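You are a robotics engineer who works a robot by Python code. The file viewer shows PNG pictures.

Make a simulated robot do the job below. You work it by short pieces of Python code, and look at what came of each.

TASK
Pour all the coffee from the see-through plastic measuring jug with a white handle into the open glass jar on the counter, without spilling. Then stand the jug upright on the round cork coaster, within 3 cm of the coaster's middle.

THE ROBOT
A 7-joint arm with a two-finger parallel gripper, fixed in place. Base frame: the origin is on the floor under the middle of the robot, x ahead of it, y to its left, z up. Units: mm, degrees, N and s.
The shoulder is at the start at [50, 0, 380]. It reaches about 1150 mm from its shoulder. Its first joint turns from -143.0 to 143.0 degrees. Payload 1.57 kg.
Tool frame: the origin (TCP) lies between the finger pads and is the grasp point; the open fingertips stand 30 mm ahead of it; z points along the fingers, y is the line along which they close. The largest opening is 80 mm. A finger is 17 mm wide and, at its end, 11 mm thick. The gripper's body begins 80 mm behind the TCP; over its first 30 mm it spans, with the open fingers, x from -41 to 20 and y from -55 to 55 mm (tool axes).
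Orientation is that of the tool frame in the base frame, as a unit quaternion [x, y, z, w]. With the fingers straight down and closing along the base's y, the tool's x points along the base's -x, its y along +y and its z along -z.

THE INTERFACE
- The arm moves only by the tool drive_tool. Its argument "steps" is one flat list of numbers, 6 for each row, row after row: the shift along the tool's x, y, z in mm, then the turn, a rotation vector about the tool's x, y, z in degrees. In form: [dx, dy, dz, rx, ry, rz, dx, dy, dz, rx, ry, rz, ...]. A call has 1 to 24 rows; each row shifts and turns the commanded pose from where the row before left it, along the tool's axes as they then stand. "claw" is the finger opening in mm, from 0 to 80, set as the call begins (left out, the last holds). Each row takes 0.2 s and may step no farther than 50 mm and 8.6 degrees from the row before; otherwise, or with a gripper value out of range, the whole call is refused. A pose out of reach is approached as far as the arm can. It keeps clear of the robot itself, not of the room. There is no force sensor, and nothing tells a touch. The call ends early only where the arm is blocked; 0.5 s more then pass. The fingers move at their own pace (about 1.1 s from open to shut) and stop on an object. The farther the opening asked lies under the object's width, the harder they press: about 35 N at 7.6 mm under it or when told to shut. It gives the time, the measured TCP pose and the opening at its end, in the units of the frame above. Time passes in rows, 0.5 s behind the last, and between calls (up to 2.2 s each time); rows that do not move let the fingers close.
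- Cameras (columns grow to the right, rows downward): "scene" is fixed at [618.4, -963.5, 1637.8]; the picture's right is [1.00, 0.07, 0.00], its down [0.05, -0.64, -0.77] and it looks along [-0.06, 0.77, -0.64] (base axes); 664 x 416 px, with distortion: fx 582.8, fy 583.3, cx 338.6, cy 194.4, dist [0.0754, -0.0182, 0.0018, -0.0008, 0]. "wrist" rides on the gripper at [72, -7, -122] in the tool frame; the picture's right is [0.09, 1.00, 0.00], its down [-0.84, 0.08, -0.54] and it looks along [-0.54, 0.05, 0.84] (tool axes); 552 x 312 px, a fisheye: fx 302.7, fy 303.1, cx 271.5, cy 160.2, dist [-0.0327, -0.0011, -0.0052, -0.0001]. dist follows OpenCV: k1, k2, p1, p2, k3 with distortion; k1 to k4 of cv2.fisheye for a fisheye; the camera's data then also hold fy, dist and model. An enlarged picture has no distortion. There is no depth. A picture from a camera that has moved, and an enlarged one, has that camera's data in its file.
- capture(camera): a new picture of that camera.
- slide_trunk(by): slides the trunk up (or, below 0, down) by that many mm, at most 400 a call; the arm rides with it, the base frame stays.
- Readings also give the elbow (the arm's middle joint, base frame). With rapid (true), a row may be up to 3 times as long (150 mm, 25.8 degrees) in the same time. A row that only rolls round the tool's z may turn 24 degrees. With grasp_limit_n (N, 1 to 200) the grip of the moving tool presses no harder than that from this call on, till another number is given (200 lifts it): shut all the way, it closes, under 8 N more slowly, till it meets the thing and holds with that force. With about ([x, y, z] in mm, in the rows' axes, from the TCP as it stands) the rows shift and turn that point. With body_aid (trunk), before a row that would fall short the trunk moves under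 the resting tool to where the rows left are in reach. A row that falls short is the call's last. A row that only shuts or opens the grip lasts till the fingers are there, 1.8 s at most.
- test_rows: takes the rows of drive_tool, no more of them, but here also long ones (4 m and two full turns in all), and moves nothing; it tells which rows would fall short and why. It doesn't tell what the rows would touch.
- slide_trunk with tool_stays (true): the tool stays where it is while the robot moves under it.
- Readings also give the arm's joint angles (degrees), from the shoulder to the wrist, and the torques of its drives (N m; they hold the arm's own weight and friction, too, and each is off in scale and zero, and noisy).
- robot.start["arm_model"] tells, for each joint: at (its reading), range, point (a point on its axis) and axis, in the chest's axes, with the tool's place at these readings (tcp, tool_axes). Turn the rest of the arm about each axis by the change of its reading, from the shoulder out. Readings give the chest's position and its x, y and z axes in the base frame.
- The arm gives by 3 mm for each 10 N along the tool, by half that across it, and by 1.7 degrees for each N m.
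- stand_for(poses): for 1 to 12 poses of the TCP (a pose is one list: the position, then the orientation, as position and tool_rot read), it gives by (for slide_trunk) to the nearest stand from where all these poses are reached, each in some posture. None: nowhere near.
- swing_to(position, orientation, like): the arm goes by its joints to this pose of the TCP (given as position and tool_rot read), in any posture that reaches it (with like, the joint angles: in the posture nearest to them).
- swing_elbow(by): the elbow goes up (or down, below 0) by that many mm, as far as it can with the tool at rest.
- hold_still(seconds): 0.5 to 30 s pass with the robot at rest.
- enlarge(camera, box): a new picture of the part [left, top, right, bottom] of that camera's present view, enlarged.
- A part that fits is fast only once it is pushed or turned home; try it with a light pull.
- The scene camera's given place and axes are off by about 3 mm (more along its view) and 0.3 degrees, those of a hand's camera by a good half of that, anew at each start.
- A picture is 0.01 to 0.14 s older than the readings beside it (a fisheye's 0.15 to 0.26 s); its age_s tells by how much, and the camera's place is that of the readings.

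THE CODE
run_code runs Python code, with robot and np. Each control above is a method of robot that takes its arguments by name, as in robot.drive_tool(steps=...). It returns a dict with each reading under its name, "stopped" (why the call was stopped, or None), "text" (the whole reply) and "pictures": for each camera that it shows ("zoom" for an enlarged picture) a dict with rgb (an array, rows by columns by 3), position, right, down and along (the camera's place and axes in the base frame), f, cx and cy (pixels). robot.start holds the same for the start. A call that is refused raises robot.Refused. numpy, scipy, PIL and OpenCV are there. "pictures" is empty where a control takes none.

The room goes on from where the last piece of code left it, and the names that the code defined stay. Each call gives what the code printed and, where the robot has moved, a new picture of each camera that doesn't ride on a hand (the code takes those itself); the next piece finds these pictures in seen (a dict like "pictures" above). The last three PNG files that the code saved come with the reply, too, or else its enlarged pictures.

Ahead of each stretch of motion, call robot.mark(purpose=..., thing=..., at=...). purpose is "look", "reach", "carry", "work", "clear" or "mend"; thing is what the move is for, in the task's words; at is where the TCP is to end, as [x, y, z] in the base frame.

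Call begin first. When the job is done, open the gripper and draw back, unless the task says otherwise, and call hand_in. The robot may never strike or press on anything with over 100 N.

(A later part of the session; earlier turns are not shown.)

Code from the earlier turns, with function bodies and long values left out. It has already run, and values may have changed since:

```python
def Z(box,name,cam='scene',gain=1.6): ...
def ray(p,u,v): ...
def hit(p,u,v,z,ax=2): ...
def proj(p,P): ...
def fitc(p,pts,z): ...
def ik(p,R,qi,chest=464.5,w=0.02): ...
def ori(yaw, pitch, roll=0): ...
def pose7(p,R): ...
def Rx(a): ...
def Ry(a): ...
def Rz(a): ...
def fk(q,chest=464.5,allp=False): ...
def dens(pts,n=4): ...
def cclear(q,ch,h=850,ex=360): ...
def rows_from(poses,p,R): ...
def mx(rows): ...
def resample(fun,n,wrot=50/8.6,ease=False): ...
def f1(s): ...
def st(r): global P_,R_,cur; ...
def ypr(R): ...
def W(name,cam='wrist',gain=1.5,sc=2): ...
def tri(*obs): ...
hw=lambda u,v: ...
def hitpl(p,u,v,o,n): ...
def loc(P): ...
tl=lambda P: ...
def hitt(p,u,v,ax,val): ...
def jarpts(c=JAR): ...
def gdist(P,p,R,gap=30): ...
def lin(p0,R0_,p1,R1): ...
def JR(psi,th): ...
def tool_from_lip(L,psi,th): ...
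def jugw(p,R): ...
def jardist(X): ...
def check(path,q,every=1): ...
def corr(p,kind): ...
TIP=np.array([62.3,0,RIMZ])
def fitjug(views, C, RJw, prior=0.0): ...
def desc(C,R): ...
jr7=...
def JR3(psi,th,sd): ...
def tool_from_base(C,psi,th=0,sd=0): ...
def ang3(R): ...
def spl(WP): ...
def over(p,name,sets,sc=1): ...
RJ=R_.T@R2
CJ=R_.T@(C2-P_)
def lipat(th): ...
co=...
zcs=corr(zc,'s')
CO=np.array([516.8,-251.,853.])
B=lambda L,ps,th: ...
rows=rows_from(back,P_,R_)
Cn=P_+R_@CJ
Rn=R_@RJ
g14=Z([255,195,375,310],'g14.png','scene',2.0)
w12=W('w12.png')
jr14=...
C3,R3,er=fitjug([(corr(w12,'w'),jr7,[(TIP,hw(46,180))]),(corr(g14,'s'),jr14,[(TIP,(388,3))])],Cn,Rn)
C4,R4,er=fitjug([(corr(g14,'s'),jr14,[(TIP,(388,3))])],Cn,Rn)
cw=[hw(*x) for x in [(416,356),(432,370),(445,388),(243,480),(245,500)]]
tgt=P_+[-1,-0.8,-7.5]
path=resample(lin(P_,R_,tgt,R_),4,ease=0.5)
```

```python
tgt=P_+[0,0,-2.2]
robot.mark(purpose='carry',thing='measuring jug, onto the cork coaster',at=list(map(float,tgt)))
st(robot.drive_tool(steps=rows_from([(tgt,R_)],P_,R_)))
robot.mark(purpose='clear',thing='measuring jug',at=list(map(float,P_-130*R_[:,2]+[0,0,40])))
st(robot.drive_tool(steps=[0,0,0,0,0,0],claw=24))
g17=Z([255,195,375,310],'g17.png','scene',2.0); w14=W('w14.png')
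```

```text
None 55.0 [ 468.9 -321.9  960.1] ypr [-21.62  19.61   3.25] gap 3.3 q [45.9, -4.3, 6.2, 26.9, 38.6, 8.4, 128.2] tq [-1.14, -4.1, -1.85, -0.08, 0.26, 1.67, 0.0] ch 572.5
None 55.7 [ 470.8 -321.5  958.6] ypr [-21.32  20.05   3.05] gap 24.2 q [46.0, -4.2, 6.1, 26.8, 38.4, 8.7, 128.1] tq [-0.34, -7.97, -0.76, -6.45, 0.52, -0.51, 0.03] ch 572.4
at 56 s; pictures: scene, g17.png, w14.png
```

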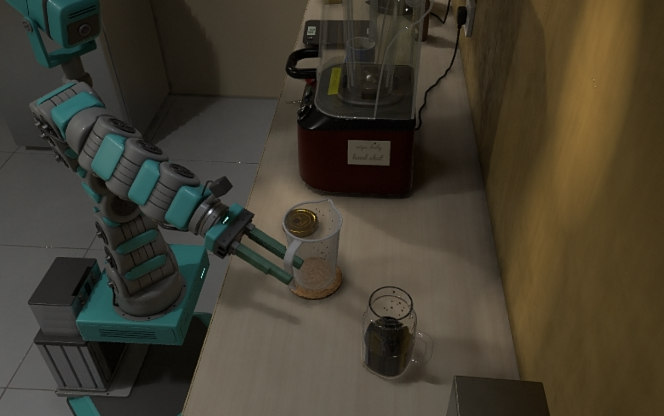

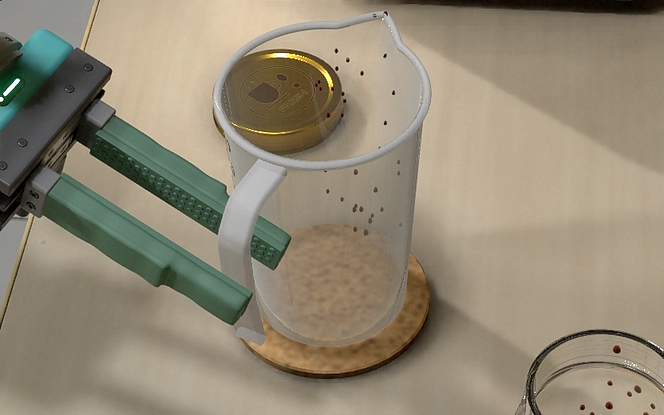

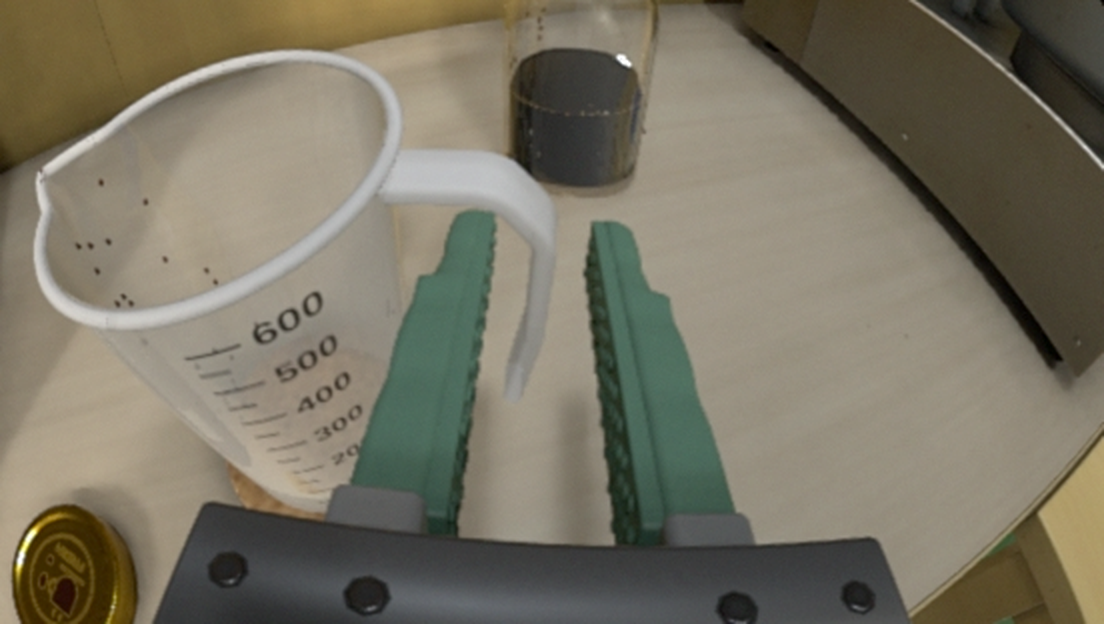

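```python
r1=[0,0,-8,0,0,0, 0,0,-18,0,0,0, 0,0,-24,0,0,0, 0,0,-24,0,0,0]
r2=[6,0,-20,0,0,0, 12,0,-20,0,0,0, 12,0,-15,0,0,0, 6,0,-7,0,0,0]
t=robot.test_rows(steps=r1+r2); print(t['text'])
if 'every row' in t['text']:
    robot.mark(purpose='clear',thing='measuring jug',at=list(map(float,P_+R_@[36,0,-136])))
    st(robot.drive_tool(steps=r1)); st(robot.drive_tool(steps=r2,claw=80))
    g18=Z([255,190,375,310],'g18.png','scene',2.0); w15=W('w15.png'); g19=Z([240,180,540,416],'g19.png','scene',2.0)
    print('jug base',fitc(corr(g17,'s'),[(268,320),(285,336),(310,346),(335,347),(365,341),(390,325),(403,304)],855),'coaster',fitc(zcs,co,855))
```

```text
every row is in reach
None 57.8 [ 405.6 -295.3  984.6] ypr [-21.35  20.02   2.89] gap 24.2 q [47.1, -7.2, 11.1, 27.2, 16.0, 10.1, 143.6] tq [-0.72, -5.42, -1.7, -5.69, 0.54, -0.85, 0.11] ch 572.4
stopped in row 2: the arm was blocked (arm near the robot's body); the commanded pose is now the measured one 58.4 [ 405.6 -295.2  984.7] ypr [-21.35  20.02   2.89] gap 52.5 q [47.2, -7.2, 11.1, 27.2, 16.3, 10.1, 143.4] tq [-0.66, -5.55, -0.44, -2.58, 0.48, -1.76, 0.04] ch 572.3
jug base (array([ 518.24, -250.06,   36.13]), np.float64(0.31377147272861805)) coaster (array([ 517.58, -251.95,   49.54]), np.float64(0.98089706361759))
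at 59 s; pictures: scene, g18.png, w15.png, g19.png
```

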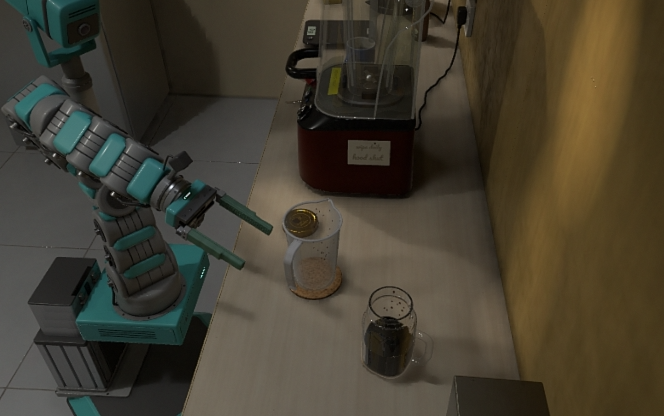

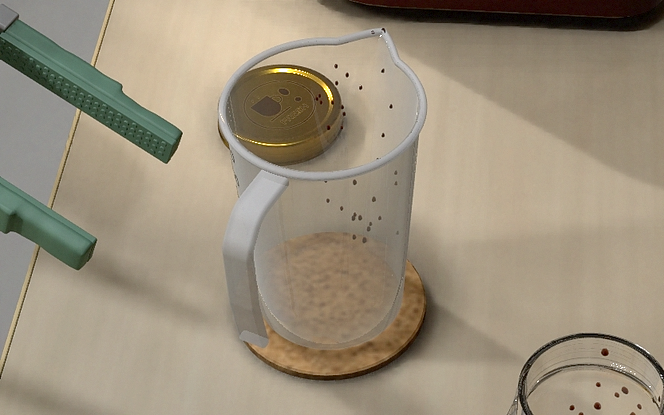

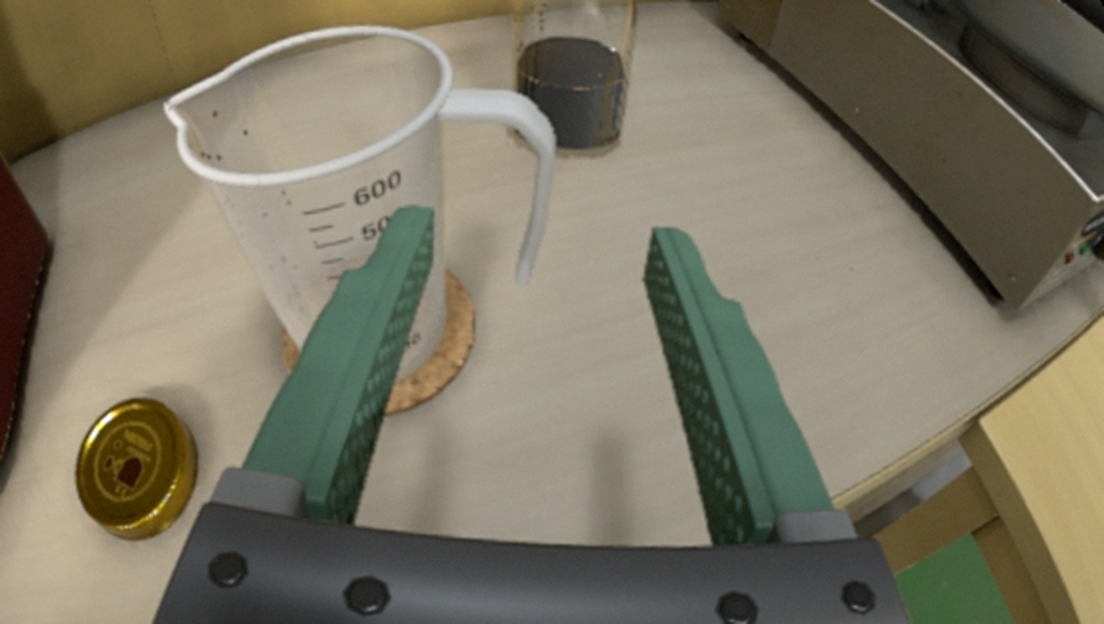

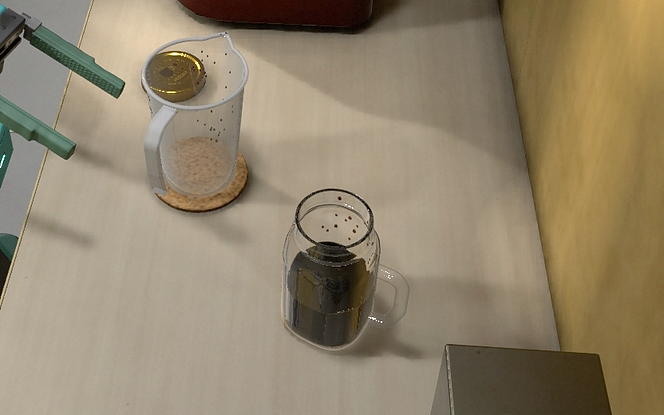

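```python
print(cur['text'])
g20=Z([0,20,200,230],'g20.png','scene',1.8)
qc=np.array(cur['joint angles']); print(fk(qc,572.3,True)[2][3:9])
for d in ([0,0,100],[10,-40,100],[0,-60,100]):
    q,e=ik(P_+d,R_,qc,572.3); print(d,q.round(1),e); print(fk(q,572.3,True)[2][4:8])
    print(robot.test_rows(steps=rows_from(resample(lin(P_,R_,P_+d,R_),6,ease=0.7),P_,R_))['text'])
```

```text
clock: 58.4
position: [405.6, -295.2, 984.7]
tool_rot: [0.801, -0.172, 0.566, 0.092]
finger_gap: 52.5
joint angles: [47.2, -7.2, 11.1, 27.2, 16.3, 10.1, 143.4]
joint torques: [-0.66, -5.55, -0.44, -2.58, 0.48, -1.76, 0.04]
elbow: [-6.9, -61.8, 1070.0]
joints allow a turn about the tool's z of: [0.0, -360.0]
trunk travel left (down, up): [-208.0, 2.0]
chest position: [-0.3, 0.8, 572.3]
chest axes: [[1.0, 0.0, 0.0007], [0.0, 1.0, -0.0003], [-0.0007, 0.0003, 1.0]]
stopped in row 2: the arm was blocked (arm near the robot's body); the commanded pose is now the measured one
[[  32.     20.06  714.27]
 [  13.99   39.51  781.21]
 [ -13.85   49.17  846.91]
 [ -50.48   48.69  908.89]
 [ -62.27   25.82  976.13]
 [ -46.62  -14.4  1033.76]]
[0, 0, 100] [ 44.7  -5.4   7.   20.8  17.2  16.4 151.8] 0.008503500801031249
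[[ 21.71  28.57 784.68]
 [  1.43  36.32 853.33]
 [-24.59  37.64 920.45]
 [-31.45  21.6  990.3 ]]
every row is in reach
[10, -40, 100] [ 45.   -3.5   8.2  19.3  16.7  16.9 149.4] 0.010307703387414834
[[ 31.45  19.15 787.17]
 [ 14.9   21.21 857.21]
 [ -8.48  15.89 925.1 ]
 [-13.99  -5.68 993.57]]
every row is in reach
[0, -60, 100] [ 46.1  -3.    9.4  18.7  16.2  17.5 147.5] 0.011257933133427182
[[ 34.59  16.63 787.71]
 [ 18.41  16.56 857.87]
 [ -5.68   8.26 925.21]
 [-12.72 -16.02 992.63]]
every row is in reach
at 59 s; pictures: scene, g20.png
```

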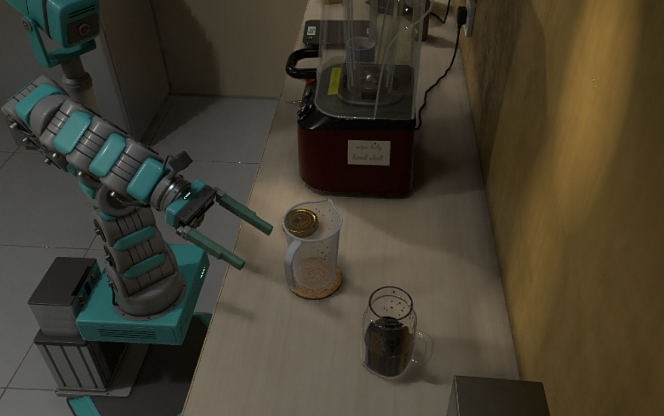

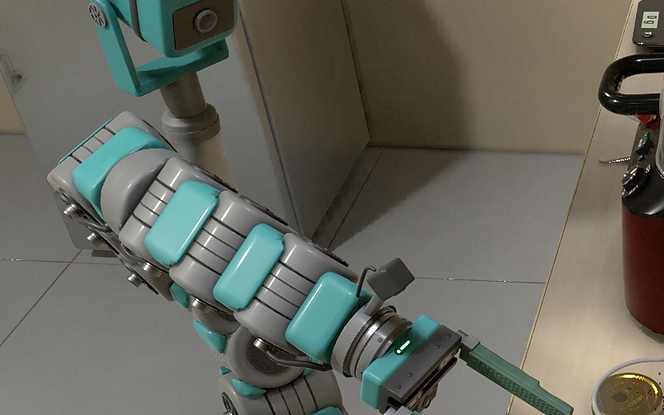

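```python
d=np.array([0,-55,100.])
robot.mark(purpose='clear',thing='measuring jug',at=list(map(float,P_+d)))
st(robot.drive_tool(steps=rows_from(resample(lin(P_,R_,P_+d,R_),6,ease=0.7),P_,R_),claw=80))
g21=Z([260,185,460,400],'g21.png','scene',2.0); w16=W('w16.png')
print('jar',fitc(corr(g19,'s'),[(296,216),(308,196),(335,189),(360,197),(372,218),(362,240),(335,248),(308,240)],983))
```

```text
None 60.7 [ 405.6 -351.6 1083.4] ypr [-21.35  19.86   2.92] gap 79.8 q [47.5, -3.1, 8.7, 18.9, 18.9, 17.4, 146.3] tq [-0.79, -7.57, -2.4, -5.36, 0.88, -0.74, 0.12] ch 572.3
jar (array([ 647.54, -409.9 ,   30.92]), np.float64(0.815902941454226))
at 61 s; pictures: scene, g21.png, w16.png
```

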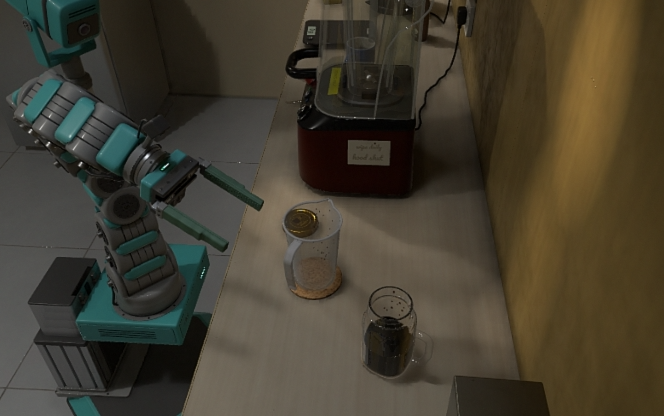

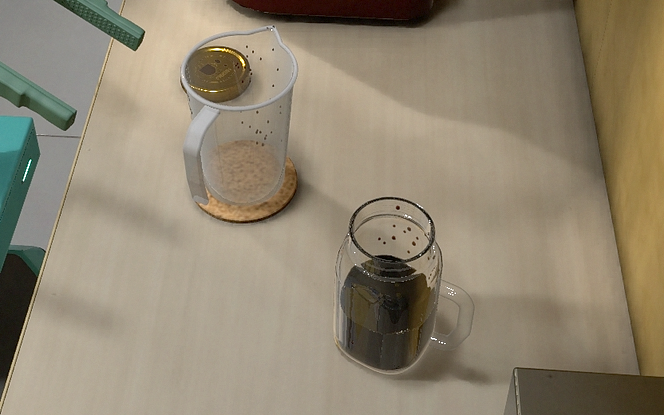

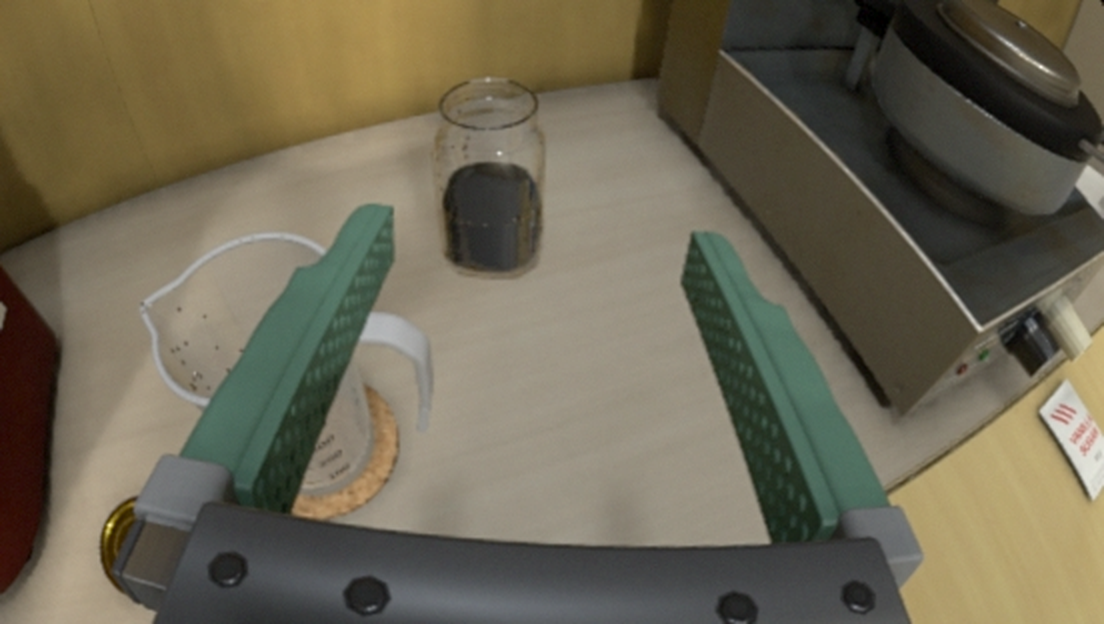

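Request:
hand_in()

```text
Handed in.
```

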